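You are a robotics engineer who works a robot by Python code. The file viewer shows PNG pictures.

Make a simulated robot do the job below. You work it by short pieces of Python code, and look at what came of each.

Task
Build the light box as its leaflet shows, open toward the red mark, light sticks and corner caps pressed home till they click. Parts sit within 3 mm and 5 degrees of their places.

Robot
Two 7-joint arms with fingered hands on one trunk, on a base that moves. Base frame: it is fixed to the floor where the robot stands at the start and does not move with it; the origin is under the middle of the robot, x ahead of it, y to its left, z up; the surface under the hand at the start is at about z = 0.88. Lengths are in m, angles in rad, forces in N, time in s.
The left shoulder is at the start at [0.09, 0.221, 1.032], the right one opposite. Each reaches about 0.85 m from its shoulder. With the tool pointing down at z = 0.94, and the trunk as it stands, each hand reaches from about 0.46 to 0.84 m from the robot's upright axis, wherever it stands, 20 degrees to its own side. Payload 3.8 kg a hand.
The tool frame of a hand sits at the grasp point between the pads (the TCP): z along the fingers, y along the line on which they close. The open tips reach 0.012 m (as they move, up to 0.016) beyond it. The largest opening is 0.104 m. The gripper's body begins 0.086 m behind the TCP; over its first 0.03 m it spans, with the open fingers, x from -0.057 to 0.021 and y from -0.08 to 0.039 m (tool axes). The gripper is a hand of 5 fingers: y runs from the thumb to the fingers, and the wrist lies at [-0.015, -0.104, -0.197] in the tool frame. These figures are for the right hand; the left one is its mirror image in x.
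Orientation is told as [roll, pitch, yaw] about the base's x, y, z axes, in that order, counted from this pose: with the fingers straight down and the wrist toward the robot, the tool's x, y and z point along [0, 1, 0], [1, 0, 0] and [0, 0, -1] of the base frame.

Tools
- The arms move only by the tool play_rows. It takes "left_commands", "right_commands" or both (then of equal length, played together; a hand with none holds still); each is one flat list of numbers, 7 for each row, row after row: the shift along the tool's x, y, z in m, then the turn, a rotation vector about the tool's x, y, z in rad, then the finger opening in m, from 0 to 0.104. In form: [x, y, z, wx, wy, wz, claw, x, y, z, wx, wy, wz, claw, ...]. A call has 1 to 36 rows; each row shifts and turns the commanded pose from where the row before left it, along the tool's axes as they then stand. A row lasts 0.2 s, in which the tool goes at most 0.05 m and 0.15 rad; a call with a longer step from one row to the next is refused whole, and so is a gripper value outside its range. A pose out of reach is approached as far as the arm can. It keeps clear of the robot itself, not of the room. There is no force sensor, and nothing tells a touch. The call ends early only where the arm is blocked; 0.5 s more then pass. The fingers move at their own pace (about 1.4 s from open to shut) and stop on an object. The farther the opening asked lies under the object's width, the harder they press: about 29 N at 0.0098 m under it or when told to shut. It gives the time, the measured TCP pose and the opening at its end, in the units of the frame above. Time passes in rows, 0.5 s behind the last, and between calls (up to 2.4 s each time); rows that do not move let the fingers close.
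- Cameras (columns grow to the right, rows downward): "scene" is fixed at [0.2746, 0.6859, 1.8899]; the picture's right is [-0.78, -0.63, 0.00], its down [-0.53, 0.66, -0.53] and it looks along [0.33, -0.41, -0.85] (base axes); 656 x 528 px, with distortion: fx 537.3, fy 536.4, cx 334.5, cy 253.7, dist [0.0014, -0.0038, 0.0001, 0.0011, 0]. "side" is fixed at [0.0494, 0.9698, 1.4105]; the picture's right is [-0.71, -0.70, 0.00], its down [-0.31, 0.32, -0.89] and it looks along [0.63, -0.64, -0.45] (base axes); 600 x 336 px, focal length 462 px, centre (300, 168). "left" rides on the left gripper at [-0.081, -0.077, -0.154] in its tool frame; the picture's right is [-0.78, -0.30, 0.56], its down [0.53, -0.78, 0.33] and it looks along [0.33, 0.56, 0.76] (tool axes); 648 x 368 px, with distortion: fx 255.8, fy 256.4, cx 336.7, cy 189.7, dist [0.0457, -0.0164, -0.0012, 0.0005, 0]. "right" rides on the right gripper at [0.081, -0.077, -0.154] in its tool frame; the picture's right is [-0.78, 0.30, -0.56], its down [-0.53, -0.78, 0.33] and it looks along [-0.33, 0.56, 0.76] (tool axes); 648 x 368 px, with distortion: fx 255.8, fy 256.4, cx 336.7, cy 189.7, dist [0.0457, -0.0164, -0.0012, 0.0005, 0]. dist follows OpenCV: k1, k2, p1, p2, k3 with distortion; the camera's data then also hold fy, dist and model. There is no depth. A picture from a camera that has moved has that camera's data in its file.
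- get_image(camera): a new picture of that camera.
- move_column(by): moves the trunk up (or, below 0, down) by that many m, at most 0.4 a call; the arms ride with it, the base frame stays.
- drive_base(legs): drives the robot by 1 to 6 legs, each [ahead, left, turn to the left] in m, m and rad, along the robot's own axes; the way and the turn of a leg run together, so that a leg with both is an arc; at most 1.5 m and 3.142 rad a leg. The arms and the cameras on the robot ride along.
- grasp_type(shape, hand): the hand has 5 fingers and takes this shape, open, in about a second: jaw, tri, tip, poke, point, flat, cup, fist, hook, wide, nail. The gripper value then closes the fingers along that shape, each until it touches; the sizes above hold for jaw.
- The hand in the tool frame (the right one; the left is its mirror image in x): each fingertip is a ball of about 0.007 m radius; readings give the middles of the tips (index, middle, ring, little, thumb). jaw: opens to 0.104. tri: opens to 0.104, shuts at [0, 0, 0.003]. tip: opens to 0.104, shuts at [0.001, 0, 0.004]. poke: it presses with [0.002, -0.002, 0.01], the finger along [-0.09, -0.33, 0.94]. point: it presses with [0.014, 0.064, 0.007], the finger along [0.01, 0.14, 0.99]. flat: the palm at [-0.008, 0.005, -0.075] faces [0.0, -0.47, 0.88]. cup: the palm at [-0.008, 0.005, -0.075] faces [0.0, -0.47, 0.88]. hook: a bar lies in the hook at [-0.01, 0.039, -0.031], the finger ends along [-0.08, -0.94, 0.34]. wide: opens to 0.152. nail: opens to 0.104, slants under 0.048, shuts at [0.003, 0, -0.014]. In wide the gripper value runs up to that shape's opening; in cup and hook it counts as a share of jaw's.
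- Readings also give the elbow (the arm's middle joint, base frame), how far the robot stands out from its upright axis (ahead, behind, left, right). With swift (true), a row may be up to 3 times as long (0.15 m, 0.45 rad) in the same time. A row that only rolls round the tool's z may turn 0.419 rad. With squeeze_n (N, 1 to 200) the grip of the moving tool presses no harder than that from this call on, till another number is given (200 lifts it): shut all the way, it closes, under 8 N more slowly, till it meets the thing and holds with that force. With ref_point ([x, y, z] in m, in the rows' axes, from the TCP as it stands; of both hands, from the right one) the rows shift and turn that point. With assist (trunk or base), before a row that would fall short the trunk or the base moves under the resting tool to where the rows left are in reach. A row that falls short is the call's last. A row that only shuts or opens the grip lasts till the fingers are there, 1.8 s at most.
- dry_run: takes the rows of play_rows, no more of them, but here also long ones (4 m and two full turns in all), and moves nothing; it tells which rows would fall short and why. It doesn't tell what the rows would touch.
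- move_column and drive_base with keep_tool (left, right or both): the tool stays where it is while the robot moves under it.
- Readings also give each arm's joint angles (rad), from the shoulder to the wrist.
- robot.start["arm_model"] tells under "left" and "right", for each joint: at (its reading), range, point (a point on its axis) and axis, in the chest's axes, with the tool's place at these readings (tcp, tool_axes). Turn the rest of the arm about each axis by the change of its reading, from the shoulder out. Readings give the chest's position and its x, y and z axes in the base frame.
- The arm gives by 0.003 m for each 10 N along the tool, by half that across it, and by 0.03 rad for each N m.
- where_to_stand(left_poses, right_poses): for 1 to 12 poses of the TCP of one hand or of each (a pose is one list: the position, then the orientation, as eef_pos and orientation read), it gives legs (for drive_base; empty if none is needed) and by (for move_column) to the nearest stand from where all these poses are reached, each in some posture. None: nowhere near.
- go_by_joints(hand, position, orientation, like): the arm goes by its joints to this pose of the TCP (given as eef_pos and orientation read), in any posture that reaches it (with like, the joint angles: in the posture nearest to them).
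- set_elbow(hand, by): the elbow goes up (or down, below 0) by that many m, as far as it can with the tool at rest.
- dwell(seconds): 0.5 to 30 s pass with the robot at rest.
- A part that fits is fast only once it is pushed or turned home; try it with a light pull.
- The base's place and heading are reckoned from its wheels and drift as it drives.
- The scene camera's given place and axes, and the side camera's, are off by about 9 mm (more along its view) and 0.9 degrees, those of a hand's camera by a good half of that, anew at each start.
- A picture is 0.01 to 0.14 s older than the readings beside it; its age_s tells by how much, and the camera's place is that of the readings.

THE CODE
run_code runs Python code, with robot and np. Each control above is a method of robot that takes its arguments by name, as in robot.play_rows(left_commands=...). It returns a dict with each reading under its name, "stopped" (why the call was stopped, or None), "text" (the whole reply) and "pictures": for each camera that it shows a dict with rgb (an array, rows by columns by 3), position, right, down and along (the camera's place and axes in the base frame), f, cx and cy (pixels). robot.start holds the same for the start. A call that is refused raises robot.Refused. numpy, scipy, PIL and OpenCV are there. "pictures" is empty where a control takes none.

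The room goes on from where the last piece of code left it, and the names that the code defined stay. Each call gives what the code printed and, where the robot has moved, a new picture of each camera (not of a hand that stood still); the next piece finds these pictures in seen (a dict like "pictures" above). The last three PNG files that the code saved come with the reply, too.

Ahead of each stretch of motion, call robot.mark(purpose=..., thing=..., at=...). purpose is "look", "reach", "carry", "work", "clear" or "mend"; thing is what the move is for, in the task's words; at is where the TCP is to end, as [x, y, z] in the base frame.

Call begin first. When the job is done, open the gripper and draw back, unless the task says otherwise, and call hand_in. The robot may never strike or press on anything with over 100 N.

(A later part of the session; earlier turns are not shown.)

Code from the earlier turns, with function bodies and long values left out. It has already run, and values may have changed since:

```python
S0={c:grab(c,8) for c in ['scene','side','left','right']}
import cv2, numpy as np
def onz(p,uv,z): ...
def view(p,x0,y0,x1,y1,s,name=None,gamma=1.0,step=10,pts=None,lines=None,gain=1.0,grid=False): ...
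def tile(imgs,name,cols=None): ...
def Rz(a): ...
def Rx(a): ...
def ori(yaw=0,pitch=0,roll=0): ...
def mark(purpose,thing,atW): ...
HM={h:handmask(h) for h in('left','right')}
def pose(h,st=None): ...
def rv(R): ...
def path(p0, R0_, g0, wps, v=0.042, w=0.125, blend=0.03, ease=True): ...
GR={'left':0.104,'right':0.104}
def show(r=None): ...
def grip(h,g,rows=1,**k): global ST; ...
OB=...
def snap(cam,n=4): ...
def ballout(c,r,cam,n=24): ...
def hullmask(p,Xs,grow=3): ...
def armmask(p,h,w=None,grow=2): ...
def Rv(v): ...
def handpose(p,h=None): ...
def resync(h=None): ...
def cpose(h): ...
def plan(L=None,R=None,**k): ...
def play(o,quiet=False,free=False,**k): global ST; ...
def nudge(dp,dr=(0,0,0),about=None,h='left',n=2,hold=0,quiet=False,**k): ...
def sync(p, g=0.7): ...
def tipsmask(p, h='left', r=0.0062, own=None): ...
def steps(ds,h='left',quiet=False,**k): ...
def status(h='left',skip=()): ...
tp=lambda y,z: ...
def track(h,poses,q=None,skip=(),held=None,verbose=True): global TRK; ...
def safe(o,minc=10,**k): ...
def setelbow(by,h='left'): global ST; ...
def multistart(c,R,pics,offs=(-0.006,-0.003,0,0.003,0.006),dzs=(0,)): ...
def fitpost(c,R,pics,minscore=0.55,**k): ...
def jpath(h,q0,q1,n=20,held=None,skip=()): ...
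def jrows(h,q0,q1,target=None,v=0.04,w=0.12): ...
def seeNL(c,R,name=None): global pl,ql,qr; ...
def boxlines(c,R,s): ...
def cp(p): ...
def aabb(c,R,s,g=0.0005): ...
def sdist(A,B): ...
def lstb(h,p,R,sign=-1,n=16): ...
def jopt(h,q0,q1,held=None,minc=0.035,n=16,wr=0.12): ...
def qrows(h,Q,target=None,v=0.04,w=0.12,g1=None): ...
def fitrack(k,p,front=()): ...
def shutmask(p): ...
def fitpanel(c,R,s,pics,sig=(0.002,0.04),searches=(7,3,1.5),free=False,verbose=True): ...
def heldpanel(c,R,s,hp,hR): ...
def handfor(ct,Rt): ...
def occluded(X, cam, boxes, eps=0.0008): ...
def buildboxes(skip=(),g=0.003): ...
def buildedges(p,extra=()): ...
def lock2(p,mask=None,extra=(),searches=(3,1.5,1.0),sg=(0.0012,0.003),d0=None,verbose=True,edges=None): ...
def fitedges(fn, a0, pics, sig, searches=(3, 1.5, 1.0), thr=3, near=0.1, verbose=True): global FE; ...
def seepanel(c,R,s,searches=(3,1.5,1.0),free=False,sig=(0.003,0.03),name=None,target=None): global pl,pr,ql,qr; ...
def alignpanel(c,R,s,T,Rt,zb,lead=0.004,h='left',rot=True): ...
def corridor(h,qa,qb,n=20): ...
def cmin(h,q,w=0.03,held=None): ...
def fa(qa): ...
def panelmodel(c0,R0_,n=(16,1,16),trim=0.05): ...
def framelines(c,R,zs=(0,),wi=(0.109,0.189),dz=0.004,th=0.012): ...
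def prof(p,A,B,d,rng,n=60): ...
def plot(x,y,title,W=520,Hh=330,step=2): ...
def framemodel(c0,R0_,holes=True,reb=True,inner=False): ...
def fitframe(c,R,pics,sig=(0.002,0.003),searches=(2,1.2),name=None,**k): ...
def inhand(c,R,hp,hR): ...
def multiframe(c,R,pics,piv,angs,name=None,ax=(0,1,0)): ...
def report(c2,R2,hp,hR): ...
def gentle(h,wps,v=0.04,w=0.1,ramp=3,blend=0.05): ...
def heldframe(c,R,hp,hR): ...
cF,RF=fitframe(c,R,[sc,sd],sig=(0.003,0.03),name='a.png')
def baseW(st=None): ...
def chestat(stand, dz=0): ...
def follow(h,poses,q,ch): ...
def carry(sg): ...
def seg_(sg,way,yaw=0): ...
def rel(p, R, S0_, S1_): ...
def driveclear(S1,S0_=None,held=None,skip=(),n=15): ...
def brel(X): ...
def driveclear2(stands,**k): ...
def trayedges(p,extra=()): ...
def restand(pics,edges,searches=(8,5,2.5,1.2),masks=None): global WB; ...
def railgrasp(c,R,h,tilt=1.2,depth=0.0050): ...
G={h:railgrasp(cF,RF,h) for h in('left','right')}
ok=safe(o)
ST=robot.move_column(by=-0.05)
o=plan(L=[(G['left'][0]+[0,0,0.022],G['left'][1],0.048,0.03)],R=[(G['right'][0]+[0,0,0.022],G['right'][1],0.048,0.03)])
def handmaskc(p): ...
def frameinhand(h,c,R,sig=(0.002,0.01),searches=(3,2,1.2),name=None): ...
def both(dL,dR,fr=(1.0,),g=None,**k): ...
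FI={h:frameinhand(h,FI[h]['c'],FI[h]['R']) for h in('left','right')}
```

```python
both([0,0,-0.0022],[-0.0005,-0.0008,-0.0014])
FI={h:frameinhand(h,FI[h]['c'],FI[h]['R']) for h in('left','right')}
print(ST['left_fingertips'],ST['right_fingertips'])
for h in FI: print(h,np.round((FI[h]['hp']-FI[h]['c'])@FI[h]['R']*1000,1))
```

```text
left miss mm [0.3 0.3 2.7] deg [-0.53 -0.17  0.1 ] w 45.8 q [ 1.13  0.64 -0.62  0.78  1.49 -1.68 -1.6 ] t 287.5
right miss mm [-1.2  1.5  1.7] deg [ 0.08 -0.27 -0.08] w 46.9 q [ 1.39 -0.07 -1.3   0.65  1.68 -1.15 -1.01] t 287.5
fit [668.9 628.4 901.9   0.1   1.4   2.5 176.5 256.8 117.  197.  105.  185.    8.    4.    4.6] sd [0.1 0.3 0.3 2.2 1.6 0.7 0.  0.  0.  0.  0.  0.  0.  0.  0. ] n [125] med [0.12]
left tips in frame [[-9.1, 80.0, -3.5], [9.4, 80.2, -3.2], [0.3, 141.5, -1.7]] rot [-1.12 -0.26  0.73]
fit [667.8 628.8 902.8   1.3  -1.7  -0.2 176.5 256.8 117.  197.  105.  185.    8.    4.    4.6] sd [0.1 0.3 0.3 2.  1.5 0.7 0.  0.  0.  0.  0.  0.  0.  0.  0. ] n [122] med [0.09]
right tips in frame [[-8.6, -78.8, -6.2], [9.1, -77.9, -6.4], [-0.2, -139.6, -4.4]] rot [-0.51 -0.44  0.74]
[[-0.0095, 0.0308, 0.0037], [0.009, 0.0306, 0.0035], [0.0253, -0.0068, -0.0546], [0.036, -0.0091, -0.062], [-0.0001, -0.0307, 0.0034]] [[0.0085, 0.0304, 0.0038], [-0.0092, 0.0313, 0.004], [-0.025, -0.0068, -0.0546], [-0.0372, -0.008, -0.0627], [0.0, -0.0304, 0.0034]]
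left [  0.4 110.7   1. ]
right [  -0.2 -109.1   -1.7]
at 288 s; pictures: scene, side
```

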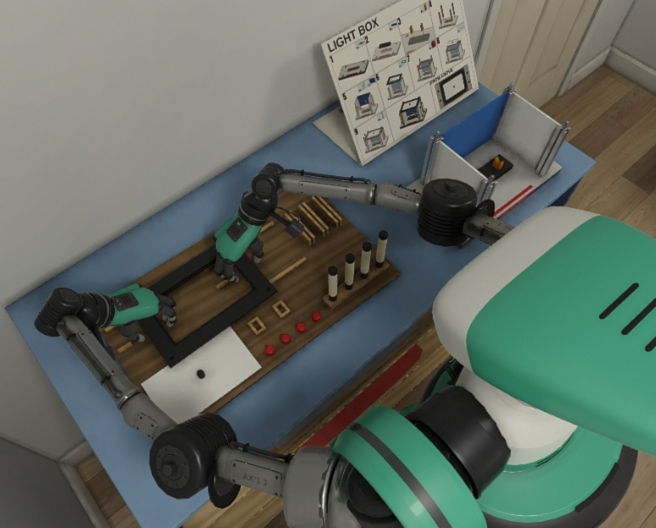

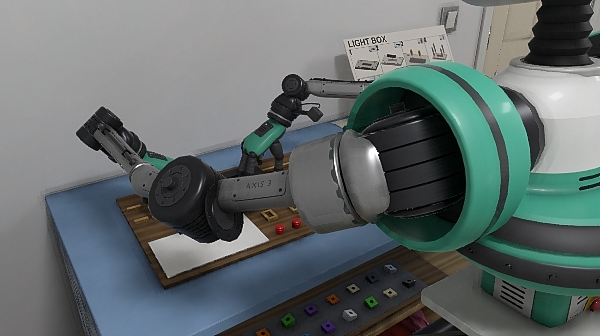

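```python
for nm,p_,uv in [('railN end',S0['scene'],(250.5,294.5)),('railF end',S0['scene'],(219.5,256))]: print(nm,np.round(onz(p_,uv,0.896),4))
sc=snap('scene',4)
print('rail starts',np.round(onz(sc,(305,259),0.896),4),np.round(onz(sc,(273,223),0.896),4))
d=np.array([0.006,-0.085,0.0])
for h in('left','right'):
    p,R=cpose(h); track(h,path(p,R,0.04,[(p+d,R)],v=0.015),skip=('frame','tray','table'))
    q=track(h,path(p,R,0.04,[(p+d,R),(p+d+[0,0,0.09],R),(p+d+[-0.12,-0.02,0.21],R)],v=0.015),skip=('frame','tray','table'))
status('right',skip=('frame','tray','table'))
```

```text
railN end [0.6104 0.5472 0.896 ]
railF end [0.7291 0.5461 0.896 ]
rail starts [0.6069 0.4077 0.896 ] [0.7263 0.4061 0.896 ]
left n 7 bad [] margin 0.34 end q [ 1.07  0.56 -0.64  0.95  1.47 -1.6  -1.41] elbow [0.36 0.77 1.07] zmin 1.07 clear [(65, 'dif', 10, 0), (66, 'dif', 10, 1), (67, 'dif', 10, 2)]
left n 25 bad [] margin 0.14 end q [ 1.09  0.82 -0.43  1.67  1.74 -1.86 -0.8 ] elbow [0.32 0.83 1.11] zmin 1.08 clear [(65, 'dif', 10, 0), (66, 'dif', 10, 1), (67, 'dif', 10, 2)]
right n 7 bad [] margin 0.35 end q [ 1.35  0.19 -1.28  0.89  1.7  -1.2  -1.03] elbow [0.42 0.16 1.12] zmin 1.12 clear [(13, 'pNL', 37, 6), (17, 'pNL', 37, 5), (28, 'pNL', 37, 4)]
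right n 25 bad [] margin 0.35 end q [ 1.59  0.52 -1.15  1.62  1.8  -1.41 -0.47] elbow [0.4  0.06 1.19] zmin 1.12 clear [(14, 'pNL', 37, 7), (16, 'pNL', 37, 6), (16, 'pNL', 37, 8)]
elbow [0.414 0.233 1.129] q [ 1.39 -0.07 -1.3   0.65  1.68 -1.15 -1.01] clear [(59, 'st4', 34), (60, 'st3', 34), (62, 'st1', 4), (72, 'st2', 34)]
at 288 s; pictures: none, as the robot has not moved
```

```python
mark('mend','black frame',cpose('right')[0]+[0,-0.072,0])
both([0,0,0.0065],[0,0,0.0012])
setelbow(0.05,'right')
grip('right',0.0,squeeze_n=14)
FI={h:frameinhand(h,FI[h]['c'],FI[h]['R']) for h in('left','right')}
for h in FI: print(h,np.round((FI[h]['hp']-FI[h]['c'])@FI[h]['R']*1000,1))
p,R=cpose('right'); track('right',path(p,R,0.04,[(p+[0,-0.072,0],R)],v=0.015),skip=('frame','tray','table'))
```

```text
left miss mm [-0.6  1.1  0.3] deg [-0.24 -0.11  0.04] w 46.2 q [ 1.13  0.64 -0.62  0.78  1.48 -1.68 -1.6 ] t 288.2
right miss mm [-0.6  0.6 -0.2] deg [ 0.02 -0.15 -0.14] w 46.2 q [ 1.4  -0.06 -1.34  0.66  1.72 -1.14 -1.01] t 288.2
elbow [0.424 0.237 1.177] q [ 1.62 -0.08 -1.95  0.65  2.4  -0.96 -1.12] clear [(-13, 'frame', 20), (2, 'tray', 10), (9, 'table', 10), (62, 'st1', 4)]
off [-0.7  1.  -0.5]
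grip 0.0306 [[0.009, 0.0185, 0.0039], [-0.0093, 0.0199, 0.0048], [-0.0248, -0.0076, -0.0557], [-0.0372, -0.008, -0.0627], [0.0001, -0.0268, 0.0033]] None
fit [668.  627.4 903.1  -1.4  -0.2   0.4 176.5 256.8 117.  197.  105.  185.    8.    4.    4.6] sd [0.1 0.3 0.4 2.2 1.6 0.7 0.  0.  0.  0.  0.  0.  0.  0.  0. ] n [124] med [0.12]
left tips in frame [[-8.4, 82.3, -0.1], [10.3, 82.6, 0.1], [1.2, 143.9, 1.8]] rot [-1.19 -0.27  0.75]
fit [667.  629.4 901.7 -12.1  -2.5   0.4 176.5 256.8 117.  197.  105.  185.    8.    4.    4.6] sd [0.1 0.3 0.4 2.2 1.6 0.8 0.  0.  0.  0.  0.  0.  0.  0.  0. ] n [111] med [0.14]
right tips in frame [[-9.4, -91.5, -6.9], [8.9, -90.1, -7.8], [-0.7, -136.8, -5.7]] rot [-1.21 -0.58  0.77]
left [  1.3 113.1   4.4]
right [  -0.5 -110.    -2.7]
right n 6 bad [] margin 0.35 end q [ 1.67  0.16 -1.96  0.91  2.4  -0.93 -1.14] elbow [0.43 0.16 1.19] zmin 1.18 clear [(25, 'rack', 29, 5), (32, 'rack', 29, 4), (46, 'rack', 29, 3)]
at 291 s; pictures: scene, right, left, side
```

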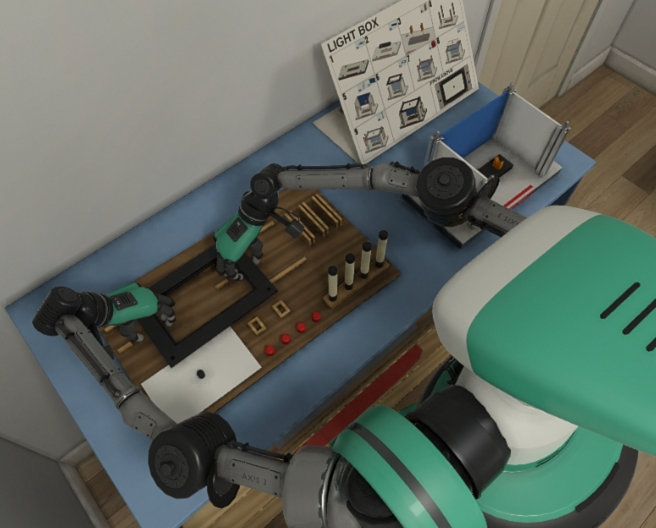

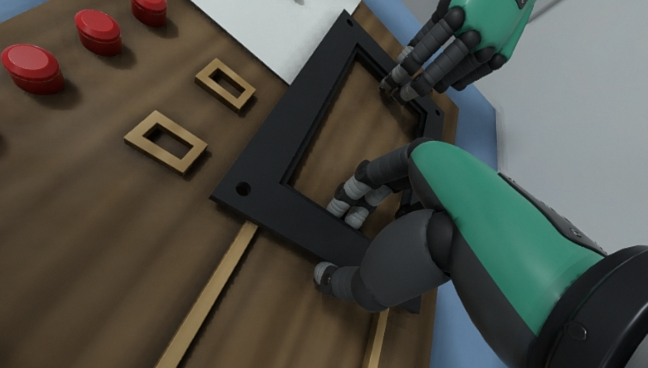

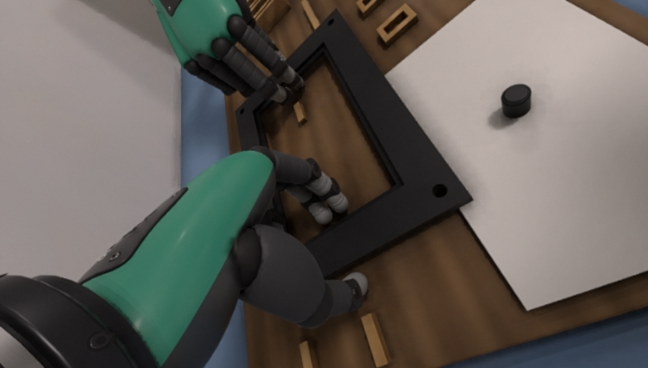

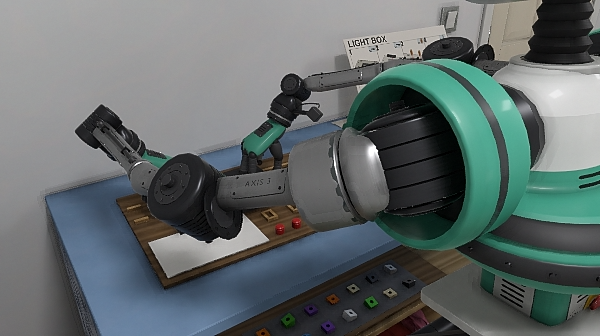

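```python
p=FI['right']['p']; hp,hR=handpose(p)
c2,R2=fitframe(FI['left']['c']+[0,0.0,0],Rv(np.radians([-0.55,-0.4,0.75])),[p],sig=(0.002,0.004),searches=(3,2,1.2),name='a.png')
print(np.round((np.array(ST['right_fingertips'])[[0,1,4]]@hR.T+hp-c2)@R2*1000,1).tolist())
tp_=np.array(ST['right_fingertips'])[[0,1,4]]@hR.T+hp
view(p,270,160,410,320,6,'b.png',gamma=0.6,lines=[ballout(t,0.007,p,24) for t in tp_]+framelines(c2,R2,wi=(0.105,0.185),th=0.008))
```

```text
fit [667.  626.8 901.7  -0.4  -0.6   1.  176.5 256.8 117.  197.  105.  185.    8.    4.    4.6] sd [0.1 0.3 0.3 1.9 1.4 0.7 0.  0.  0.  0.  0.  0.  0.  0.  0. ] n [116] med [0.14]
[[-9.4, -89.0, -5.8], [8.9, -87.7, -6.7], [-0.7, -134.3, -4.1]]
at 291 s; pictures: a.png, b.png
```

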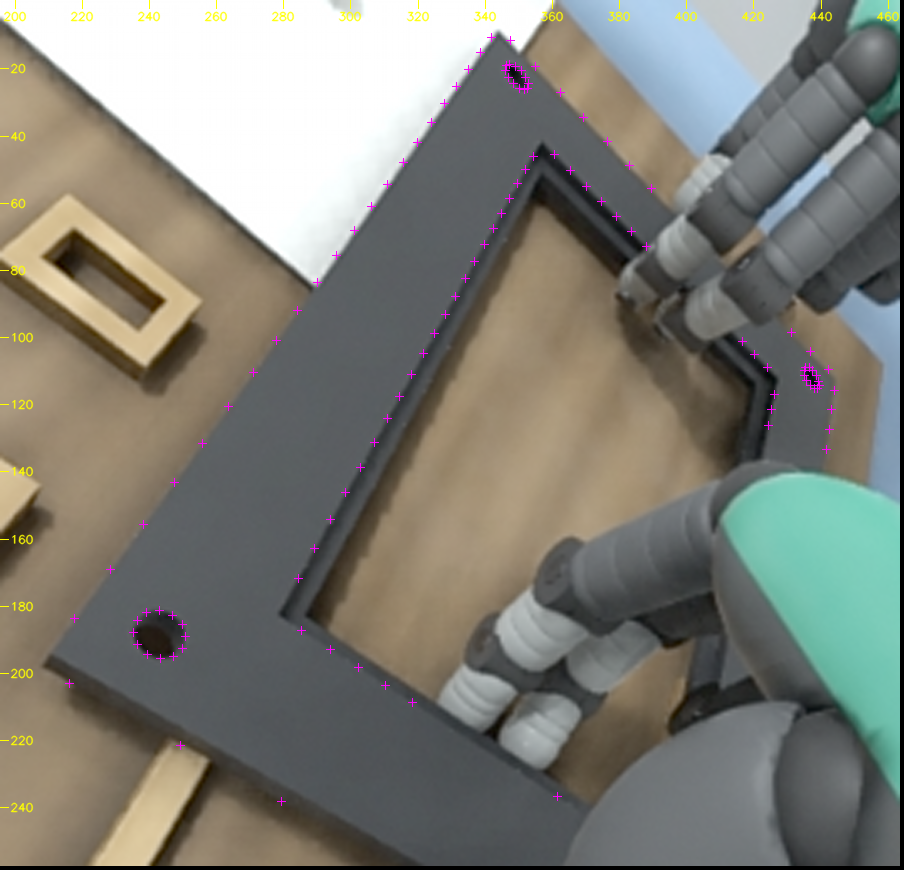

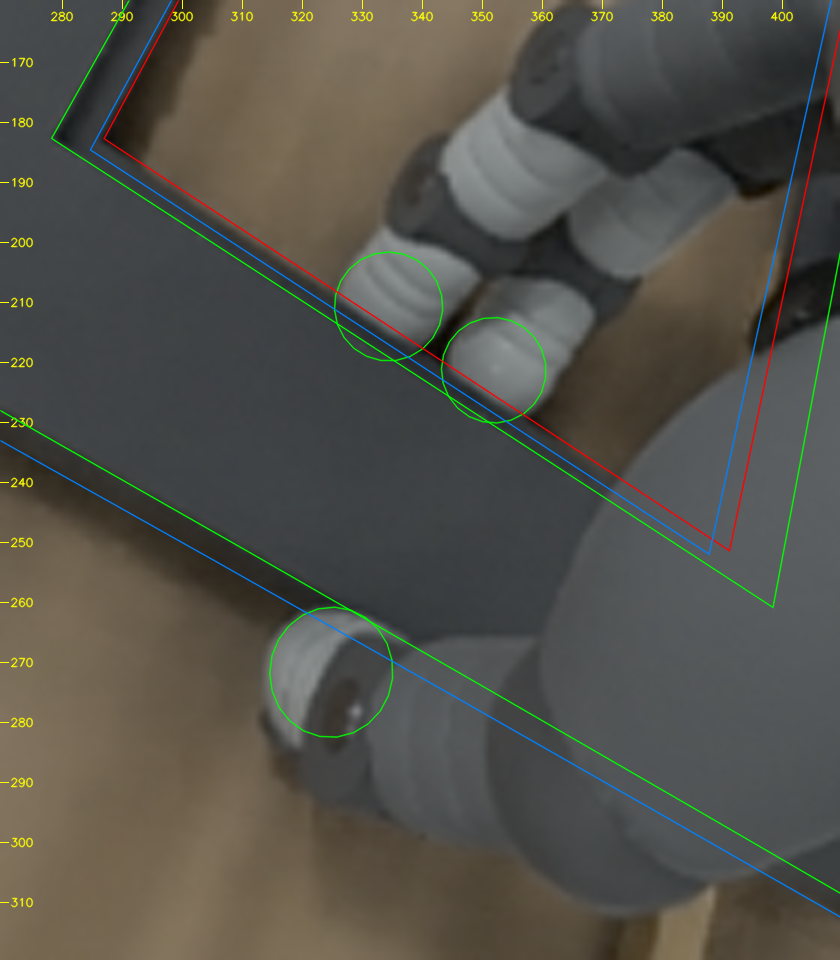

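```python
import inspect
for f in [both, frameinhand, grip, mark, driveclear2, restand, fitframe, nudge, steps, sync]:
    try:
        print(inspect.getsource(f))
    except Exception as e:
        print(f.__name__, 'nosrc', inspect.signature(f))
print(pose('left'), pose('right'))
p=snap('scene',2); view(p,0,0,656,528,1.5,'scene.png')
```

```text
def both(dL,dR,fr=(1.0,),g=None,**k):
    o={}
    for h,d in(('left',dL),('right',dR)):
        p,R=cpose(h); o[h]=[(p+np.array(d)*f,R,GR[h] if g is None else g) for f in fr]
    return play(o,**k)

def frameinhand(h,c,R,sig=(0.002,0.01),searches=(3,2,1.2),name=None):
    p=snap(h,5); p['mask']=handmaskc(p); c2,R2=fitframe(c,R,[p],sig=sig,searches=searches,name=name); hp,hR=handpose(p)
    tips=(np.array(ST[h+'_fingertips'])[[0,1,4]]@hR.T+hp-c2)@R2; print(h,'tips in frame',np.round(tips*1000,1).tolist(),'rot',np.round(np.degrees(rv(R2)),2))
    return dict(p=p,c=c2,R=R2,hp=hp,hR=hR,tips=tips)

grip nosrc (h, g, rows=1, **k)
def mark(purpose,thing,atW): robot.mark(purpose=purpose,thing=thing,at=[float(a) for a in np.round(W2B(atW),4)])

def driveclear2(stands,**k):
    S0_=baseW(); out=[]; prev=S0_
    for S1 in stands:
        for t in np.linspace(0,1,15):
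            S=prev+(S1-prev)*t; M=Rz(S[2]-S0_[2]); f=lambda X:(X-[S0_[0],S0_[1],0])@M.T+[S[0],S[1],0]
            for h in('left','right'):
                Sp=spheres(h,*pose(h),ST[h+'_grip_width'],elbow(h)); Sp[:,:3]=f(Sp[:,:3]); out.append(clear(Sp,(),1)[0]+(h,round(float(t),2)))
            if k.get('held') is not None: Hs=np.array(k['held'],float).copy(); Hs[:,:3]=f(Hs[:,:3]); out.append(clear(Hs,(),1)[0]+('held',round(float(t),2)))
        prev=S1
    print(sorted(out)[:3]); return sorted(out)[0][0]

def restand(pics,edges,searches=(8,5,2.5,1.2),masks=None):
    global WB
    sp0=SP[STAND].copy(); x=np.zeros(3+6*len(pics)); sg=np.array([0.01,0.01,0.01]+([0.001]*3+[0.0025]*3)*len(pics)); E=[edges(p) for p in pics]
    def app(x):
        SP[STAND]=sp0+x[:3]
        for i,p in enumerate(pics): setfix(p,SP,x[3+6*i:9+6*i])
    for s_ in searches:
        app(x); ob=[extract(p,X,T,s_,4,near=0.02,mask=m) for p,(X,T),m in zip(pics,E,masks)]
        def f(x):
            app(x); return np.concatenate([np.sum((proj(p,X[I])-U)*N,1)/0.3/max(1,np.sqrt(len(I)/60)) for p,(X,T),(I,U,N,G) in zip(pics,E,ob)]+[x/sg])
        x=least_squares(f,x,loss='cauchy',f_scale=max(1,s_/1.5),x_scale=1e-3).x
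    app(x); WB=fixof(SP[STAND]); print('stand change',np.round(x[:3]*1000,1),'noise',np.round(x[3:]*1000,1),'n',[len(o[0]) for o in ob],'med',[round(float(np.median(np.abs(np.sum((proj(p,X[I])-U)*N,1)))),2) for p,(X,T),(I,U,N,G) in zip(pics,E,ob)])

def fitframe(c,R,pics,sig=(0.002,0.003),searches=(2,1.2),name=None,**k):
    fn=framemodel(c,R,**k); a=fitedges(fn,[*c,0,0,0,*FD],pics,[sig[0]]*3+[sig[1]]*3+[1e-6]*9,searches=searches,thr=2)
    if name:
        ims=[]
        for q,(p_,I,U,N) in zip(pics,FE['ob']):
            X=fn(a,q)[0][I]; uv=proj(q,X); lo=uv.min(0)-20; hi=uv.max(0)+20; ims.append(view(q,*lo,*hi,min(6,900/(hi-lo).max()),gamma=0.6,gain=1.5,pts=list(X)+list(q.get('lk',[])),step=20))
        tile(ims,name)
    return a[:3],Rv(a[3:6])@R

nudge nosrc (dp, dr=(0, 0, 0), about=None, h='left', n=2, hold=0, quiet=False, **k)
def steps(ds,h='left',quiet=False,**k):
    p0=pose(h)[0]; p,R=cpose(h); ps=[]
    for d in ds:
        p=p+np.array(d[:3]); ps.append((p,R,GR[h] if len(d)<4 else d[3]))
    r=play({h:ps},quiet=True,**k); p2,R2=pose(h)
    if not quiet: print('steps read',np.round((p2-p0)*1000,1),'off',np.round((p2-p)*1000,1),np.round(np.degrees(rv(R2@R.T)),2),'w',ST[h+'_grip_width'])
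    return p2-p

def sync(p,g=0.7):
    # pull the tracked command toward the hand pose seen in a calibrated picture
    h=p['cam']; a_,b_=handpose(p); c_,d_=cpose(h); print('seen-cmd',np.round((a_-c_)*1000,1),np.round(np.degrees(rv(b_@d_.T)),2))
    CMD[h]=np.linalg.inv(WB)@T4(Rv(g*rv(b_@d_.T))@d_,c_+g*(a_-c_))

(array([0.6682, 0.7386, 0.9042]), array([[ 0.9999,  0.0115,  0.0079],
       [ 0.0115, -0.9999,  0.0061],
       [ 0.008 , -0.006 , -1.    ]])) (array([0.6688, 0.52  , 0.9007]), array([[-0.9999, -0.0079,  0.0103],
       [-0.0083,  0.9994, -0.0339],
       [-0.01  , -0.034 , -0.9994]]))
at 291 s; pictures: scene.png
```

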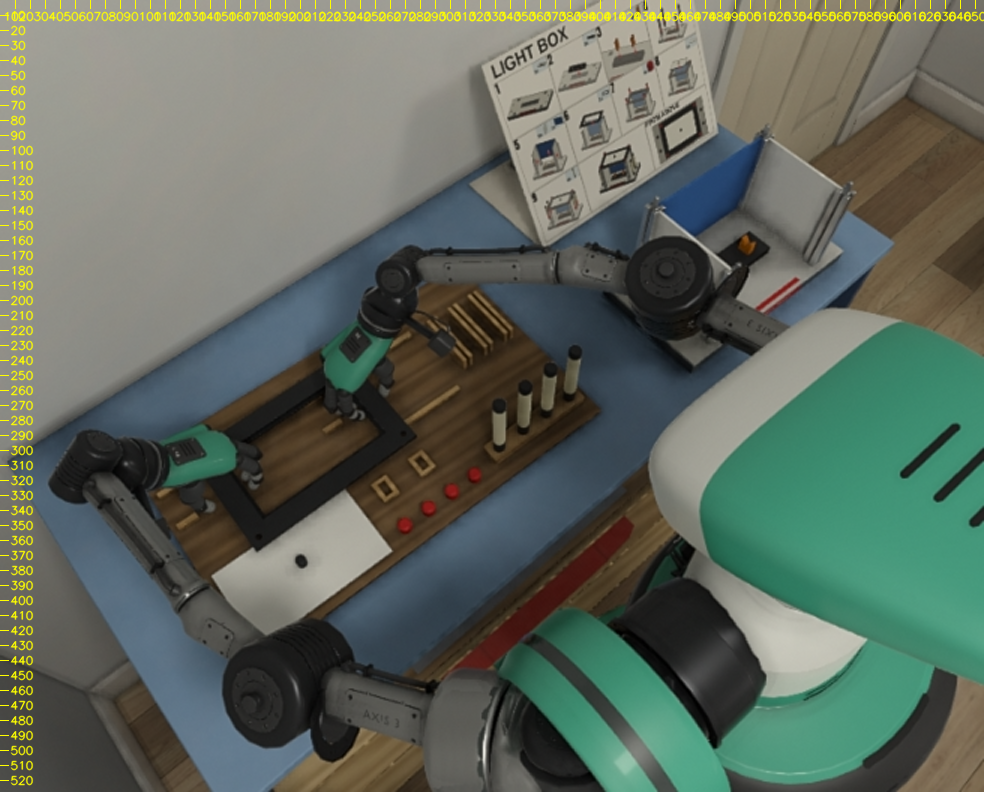

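```python
print(cF, GR)
try: print(RF)
except Exception as e: print(e)
for h in('left','right'):
    p=snap(h,3); view(p,0,0,648,368,1.5,h+'.png',gamma=0.7,gain=1.3,step=50)
print({k:(np.round(v['c'],4),np.round(np.degrees(rv(v['R'])),2)) for k,v in FI.items()})
print(OB.keys())
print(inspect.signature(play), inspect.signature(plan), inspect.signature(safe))
```

```text
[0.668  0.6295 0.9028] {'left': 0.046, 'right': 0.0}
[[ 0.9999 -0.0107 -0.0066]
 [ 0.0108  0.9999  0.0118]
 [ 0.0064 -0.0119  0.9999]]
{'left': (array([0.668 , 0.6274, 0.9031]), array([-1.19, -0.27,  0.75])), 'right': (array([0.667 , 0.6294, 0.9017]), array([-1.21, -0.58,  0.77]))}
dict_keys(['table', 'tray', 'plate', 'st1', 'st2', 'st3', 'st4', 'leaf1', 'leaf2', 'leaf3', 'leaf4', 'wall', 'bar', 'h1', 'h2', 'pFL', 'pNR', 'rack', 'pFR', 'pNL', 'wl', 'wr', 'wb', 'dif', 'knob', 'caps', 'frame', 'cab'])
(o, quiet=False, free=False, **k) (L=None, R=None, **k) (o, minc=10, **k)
at 291 s; pictures: left.png, right.png
```

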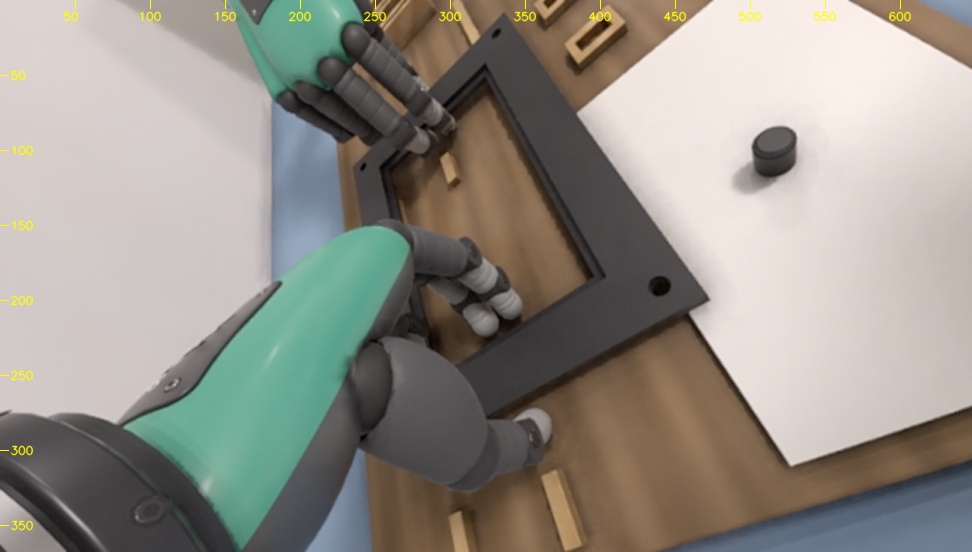

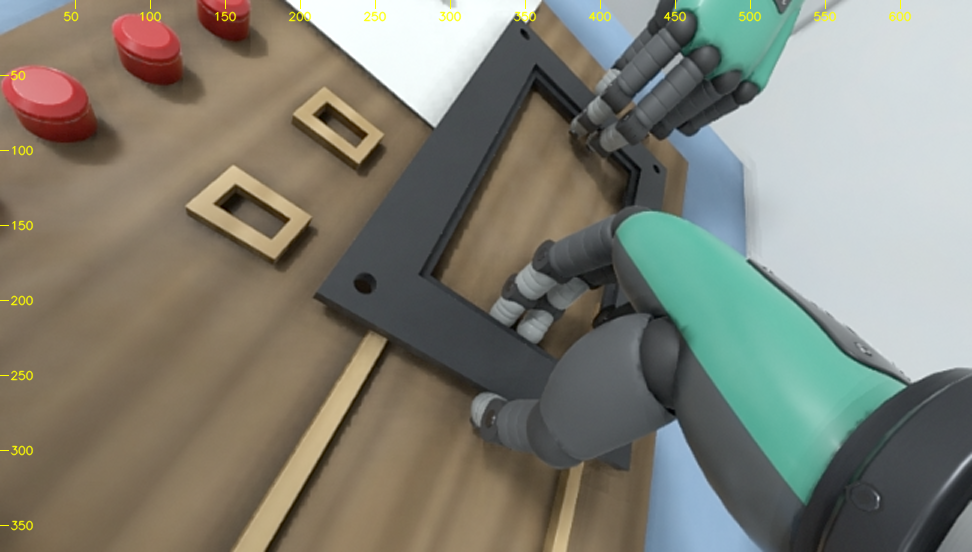

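```python
d=np.array([0,-0.072,0.0])
fr=(0.08,0.25,0.48,0.72,0.91,1.0)
o={h:[(cpose(h)[0]+d*f,cpose(h)[1],GR[h]) for f in fr] for h in('left','right')}
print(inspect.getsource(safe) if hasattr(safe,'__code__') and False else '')
ok=safe(o,5,skip=('frame','tray','dif','table'))
print(ok)
```

```text
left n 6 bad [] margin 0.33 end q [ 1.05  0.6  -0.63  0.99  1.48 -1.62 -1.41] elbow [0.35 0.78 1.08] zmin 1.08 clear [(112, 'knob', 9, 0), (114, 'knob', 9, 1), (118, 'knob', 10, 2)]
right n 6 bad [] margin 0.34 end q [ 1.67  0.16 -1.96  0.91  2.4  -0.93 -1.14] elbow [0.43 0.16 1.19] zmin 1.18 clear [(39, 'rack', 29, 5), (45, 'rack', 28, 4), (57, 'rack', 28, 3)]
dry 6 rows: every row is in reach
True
at 291 s; pictures: scene, side
```

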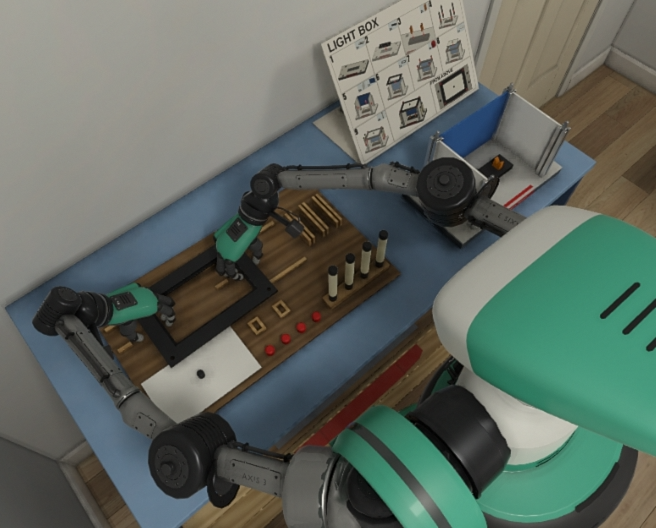

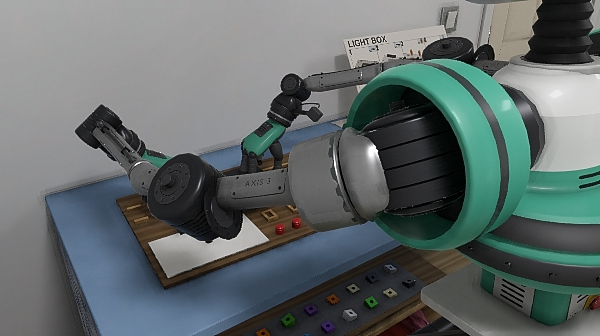

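```python
mark('mend','black frame',cpose('right')[0]+d)
r=play(o)
print(r['stopped'])
c1=np.array([0.668,0.6285-0.072,0.903])
for h in('left','right'):
    FI[h]=frameinhand(h,c1,Rz(np.radians(0.7)),sig=(0.003,0.015),searches=(5,3,2,1.2),name='f_%s.png'%h); print(np.round(FI[h]['c'],4),FE.get('med'))
```

```text
left miss mm [ 0.1  0.6 -0.6] deg [-0.07 -0.05  0.21] w 46.2 q [ 1.05  0.59 -0.61  0.98  1.47 -1.62 -1.41] t 292.5
right miss mm [-1.   1.5 -0.4] deg [ 0.08 -0.21 -0.08] w 29.0 q [ 1.65  0.18 -1.92  0.92  2.35 -0.93 -1.12] t 292.5
None
fit [670.1 554.9 903.5 -14.4  -3.6  -8.5 176.5 256.8 117.  197.  105.  185.    8.    4.    4.6] sd [0.1 0.3 0.3 2.2 1.6 0.7 0.  0.  0.  0.  0.  0.  0.  0.  0. ] n [130] med [0.13]
left tips in frame [[-9.4, 80.8, -1.1], [9.3, 81.3, -0.9], [-0.3, 142.5, 0.5]] rot [-0.83 -0.2   0.21]
[0.6701 0.5549 0.9035] None
fit [668.7 554.7 904.4  -4.7  -4.2  -8.2 176.5 256.8 117.  197.  105.  185.    8.    4.    4.6] sd [0.1 0.3 0.4 2.2 1.5 0.7 0.  0.  0.  0.  0.  0.  0.  0.  0. ] n [117] med [0.14]
right tips in frame [[-9.6, -89.5, -6.7], [8.5, -88.6, -5.1], [-0.4, -133.7, -4.3]] rot [-0.27 -0.24  0.23]
[0.6687 0.5547 0.9044] None
at 292 s; pictures: scene, right, left, side, f_left.png, f_right.png
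```

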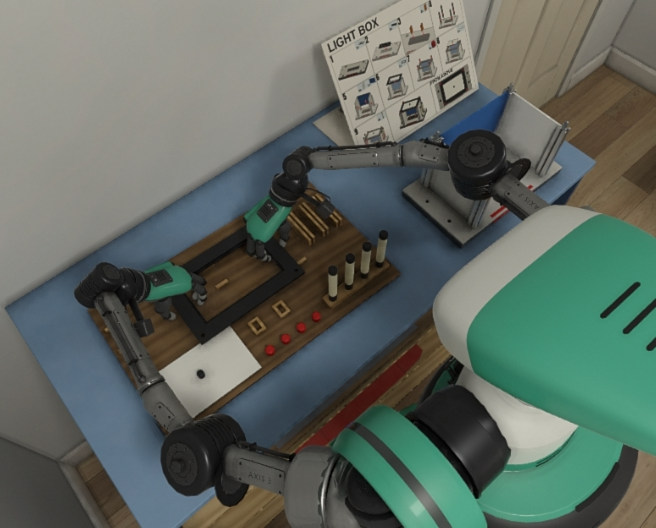

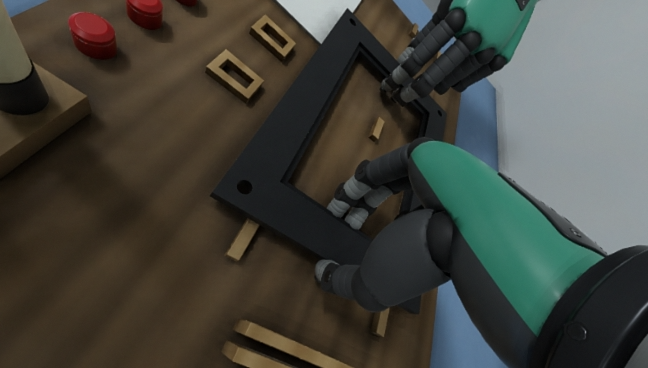

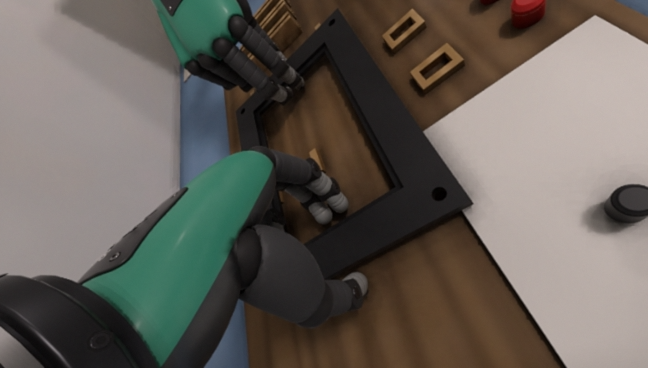

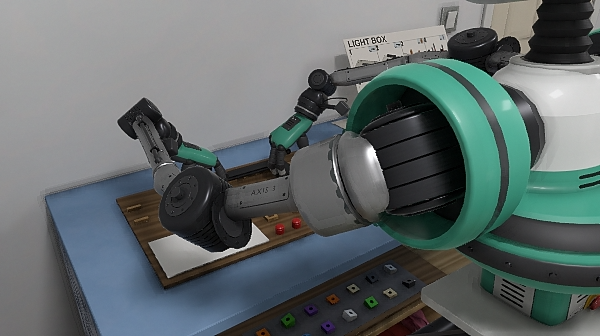

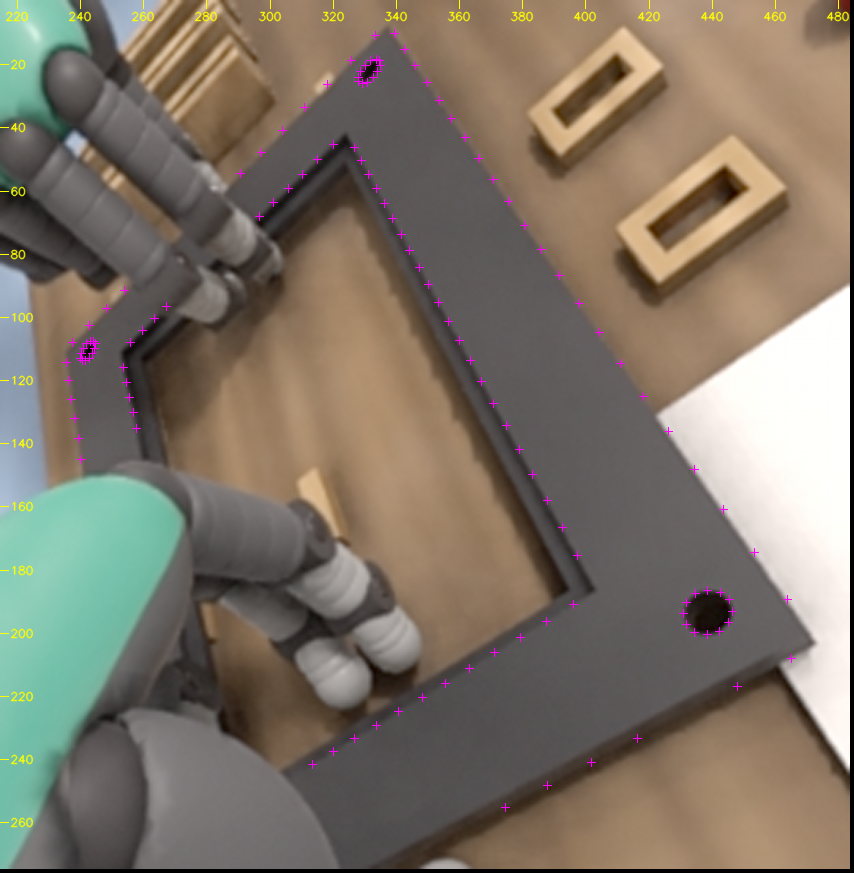

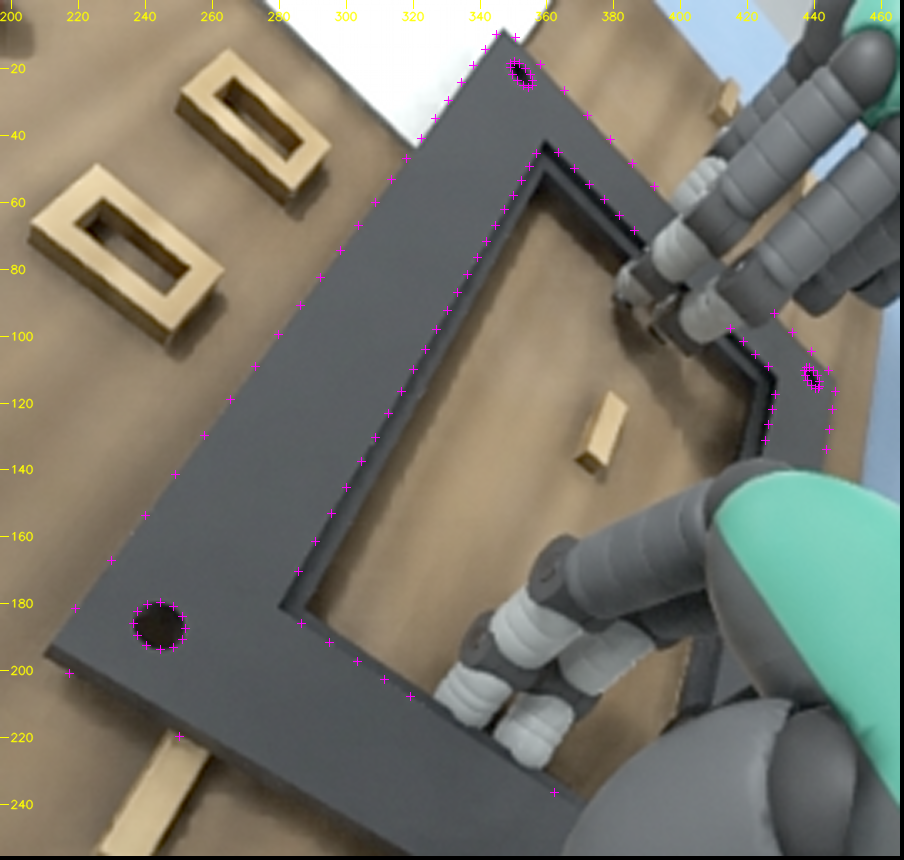

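```python
for h in('left','right'):
    hp,hR=handpose(FI[h]['p']); print(h,np.round((np.array(ST[h+'_fingertips'])[[0,1,4]]@hR.T+hp)*1000,1).tolist(), np.round(cpose(h)[0]*1000,1),np.round(hp*1000,1))
mark('mend','black frame',cpose('left')[0]+[0,-0.0012,-0.0035])
r=both((0,-0.0012,-0.0035),(0,0,-0.0018),fr=(0.6,1.0))
for h in('left','right'):
    FI[h]=frameinhand(h,FI[h]['c'],FI[h]['R'],sig=(0.003,0.015),searches=(3,2,1.2)); print(np.round(FI[h]['c'],4))
    hp,hR=handpose(FI[h]['p']); print(h,np.round((np.array(ST[h+'_fingertips'])[[0,1,4]]@hR.T+hp)*1000,1).tolist(), np.round(cpose(h)[0]*1000,1),np.round(hp*1000,1))
```

```text
left [[660.5, 635.7, 901.2], [679.1, 636.2, 901.5], [669.2, 697.4, 901.9]] [668.5 665.4 904. ] [669.7 666.7 905.1]
right [[659.5, 465.1, 898.1], [677.6, 466.1, 899.7], [668.9, 421.0, 900.7]] [670.4 446.8 901.8] [668.6 446.9 902.7]
left miss mm [-0.3  0.4  0. ] deg [-0.24 -0.06  0.04] w 46.2 q [ 1.04  0.59 -0.61  0.98  1.47 -1.61 -1.42] t 293.4
right miss mm [-1.   1.5  1.3] deg [ 0.08 -0.21 -0.08] w 29.0 q [ 1.65  0.17 -1.92  0.92  2.35 -0.93 -1.12] t 293.4
fit [668.  554.4 902.9   4.3   2.3  -0.6 176.5 256.8 117.  197.  105.  185.    8.    4.    4.6] sd [0.1 0.2 0.3 2.1 1.6 0.7 0.  0.  0.  0.  0.  0.  0.  0.  0. ] n [130] med [0.14]
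left tips in frame [[-9.6, 79.9, -4.4], [9.1, 80.4, -4.1], [-0.5, 141.6, -3.0]] rot [-0.58 -0.07  0.18]
[0.668  0.5544 0.9029]
left [[658.2, 634.3, 897.7], [676.9, 634.8, 897.9], [667.0, 696.0, 898.5]] [668.5 664.2 900.5] [667.5 665.3 901.6]
fit [668.7 554.7 904.4   0.8   0.1   0.2 176.5 256.8 117.  197.  105.  185.    8.    4.    4.6] sd [0.1 0.3 0.4 2.2 1.5 0.7 0.  0.  0.  0.  0.  0.  0.  0.  0. ] n [116] med [0.12]
right tips in frame [[-9.6, -89.4, -6.7], [8.5, -88.6, -5.1], [-0.4, -133.6, -4.3]] rot [-0.22 -0.23  0.24]
[0.6687 0.5547 0.9044]
right [[659.6, 465.2, 898.0], [677.7, 466.1, 899.6], [669.0, 421.0, 900.6]] [670.4 446.8 900. ] [668.7 446.9 902.6]
at 293 s; pictures: scene, left, side
```

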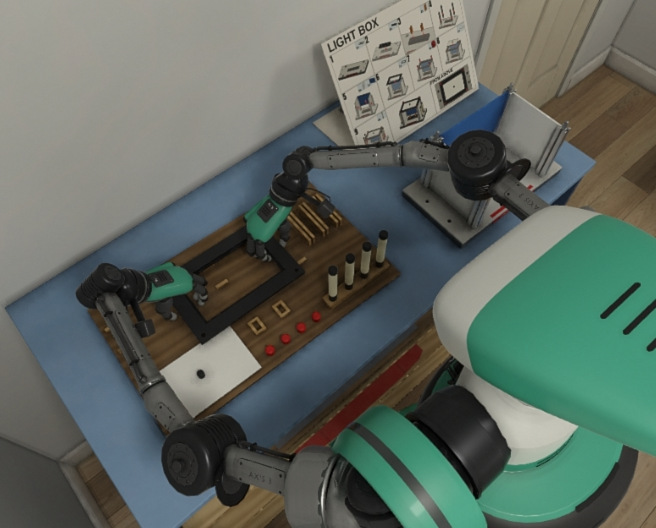

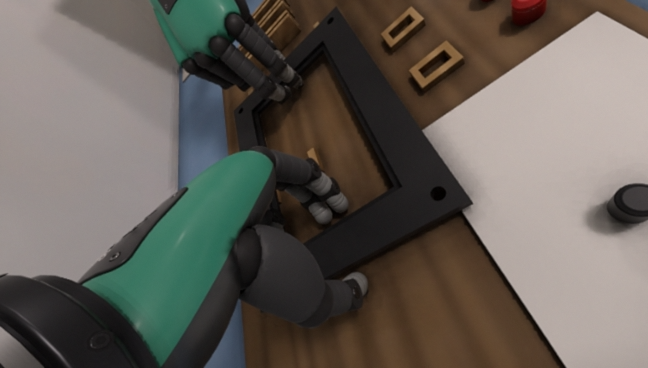

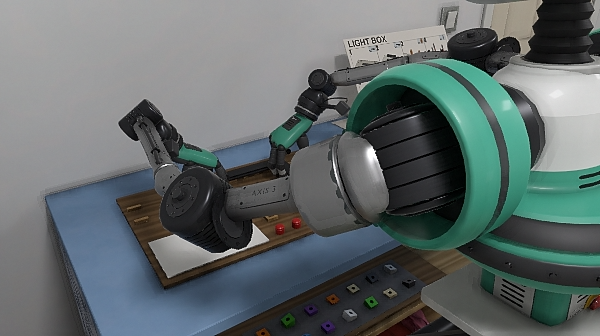

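```python
print(np.round(np.array(ST['left_fingertips'])*1000,1).tolist()); print(np.round(np.array(ST['right_fingertips'])*1000,1).tolist())
r=both((0,-0.0003,-0.0013),(0,0,0.001),fr=(1.0,))
FI['left']=frameinhand('left',FI['left']['c'],FI['left']['R'],sig=(0.003,0.015))
hp,hR=handpose(FI['left']['p']); print(np.round((np.array(ST['left_fingertips'])[[0,1,4]]@hR.T+hp)*1000,1).tolist())
```

```text
[[-9.7, 30.9, 3.6], [9.0, 30.6, 3.5], [25.3, -6.8, -54.6], [36.0, -9.1, -62.0], [-0.1, -30.7, 3.4]]
[[9.0, 18.5, 3.9], [-9.1, 19.2, 2.4], [-25.1, -5.0, -64.7], [-36.7, -7.0, -70.6], [0.0, -25.8, 2.9]]
left miss mm [0.3 0.8 2.6] deg [-0.24 -0.06  0.16] w 45.6 q [ 1.04  0.59 -0.61  0.98  1.47 -1.61 -1.41] t 294.0
right miss mm [-0.7  1.4  0.4] deg [ 0.02 -0.04 -0.14] w 29.0 q [ 1.65  0.17 -1.92  0.92  2.35 -0.94 -1.12] t 294.0
fit [669.2 555.7 904.6  -2.8  -2.    0.3 176.5 256.8 117.  197.  105.  185.    8.    4.    4.6] sd [0.1 0.2 0.3 2.1 1.6 0.7 0.  0.  0.  0.  0.  0.  0.  0.  0. ] n [129] med [0.13]
left tips in frame [[-8.5, 80.7, -5.1], [9.1, 79.5, -4.2], [-0.5, 140.7, -3.0]] rot [-0.74 -0.19  0.2 ]
[[660.5, 636.3, 898.4], [678.1, 635.2, 899.3], [668.3, 696.4, 899.7]]
at 294 s; pictures: scene, side
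```

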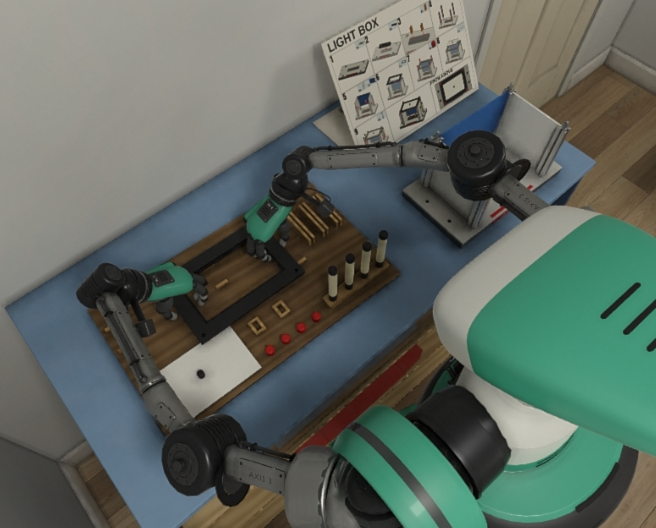

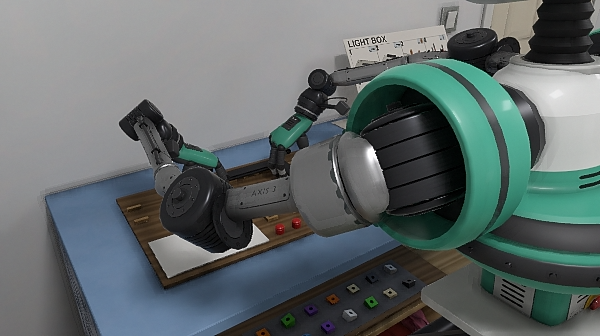

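```python
steps([(0,0,0.0014)],'left')
grip('left',0.0,squeeze_n=14)
print(ST['left_grip_width'],ST['right_grip_width'])
for h in('left','right'):
    FI[h]=frameinhand(h,FI[h]['c'],FI[h]['R'],sig=(0.003,0.015),searches=(3,2,1.2)); print(np.round(FI[h]['c'],4))
p=FI['left']['p']; view(p,250,130,450,330,4,'l.png',gamma=0.6,gain=1.4)
```

```text
steps read [-0.8 -0.8 -0.9] off [-0.5  0.   0.3] [-0.24 -0.06  0.04] w 0.0464
grip 0.0317 [[-0.0092, 0.0208, 0.003], [0.0083, 0.021, 0.0037], [0.0248, -0.0072, -0.0565], [0.036, -0.0078, -0.0626], [-0.0004, -0.0246, 0.0028]] None
0.0317 0.0293
fit [668.4 554.6 903.2   0.6   0.5   1.3 176.5 256.8 117.  197.  105.  185.    8.    4.    4.6] sd [0.1 0.2 0.3 2.2 1.5 0.7 0.  0.  0.  0.  0.  0.  0.  0.  0. ] n [121] med [0.12]
left tips in frame [[-9.3, 88.7, -3.1], [8.2, 88.6, -3.7], [-0.8, 134.2, -2.0]] rot [-0.7  -0.16  0.27]
[0.6684 0.5546 0.9032]
fit [668.5 555.8 903.8   1.   -0.1   1.4 176.5 256.8 117.  197.  105.  185.    8.    4.    4.6] sd [0.1 0.3 0.4 2.2 1.5 0.7 0.  0.  0.  0.  0.  0.  0.  0.  0. ] n [118] med [0.13]
right tips in frame [[-9.4, -89.3, -6.6], [8.6, -88.5, -5.1], [-0.3, -133.5, -4.2]] rot [-0.17 -0.23  0.32]
[0.6685 0.5558 0.9038]
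at 296 s; pictures: scene, left, side, l.png
```

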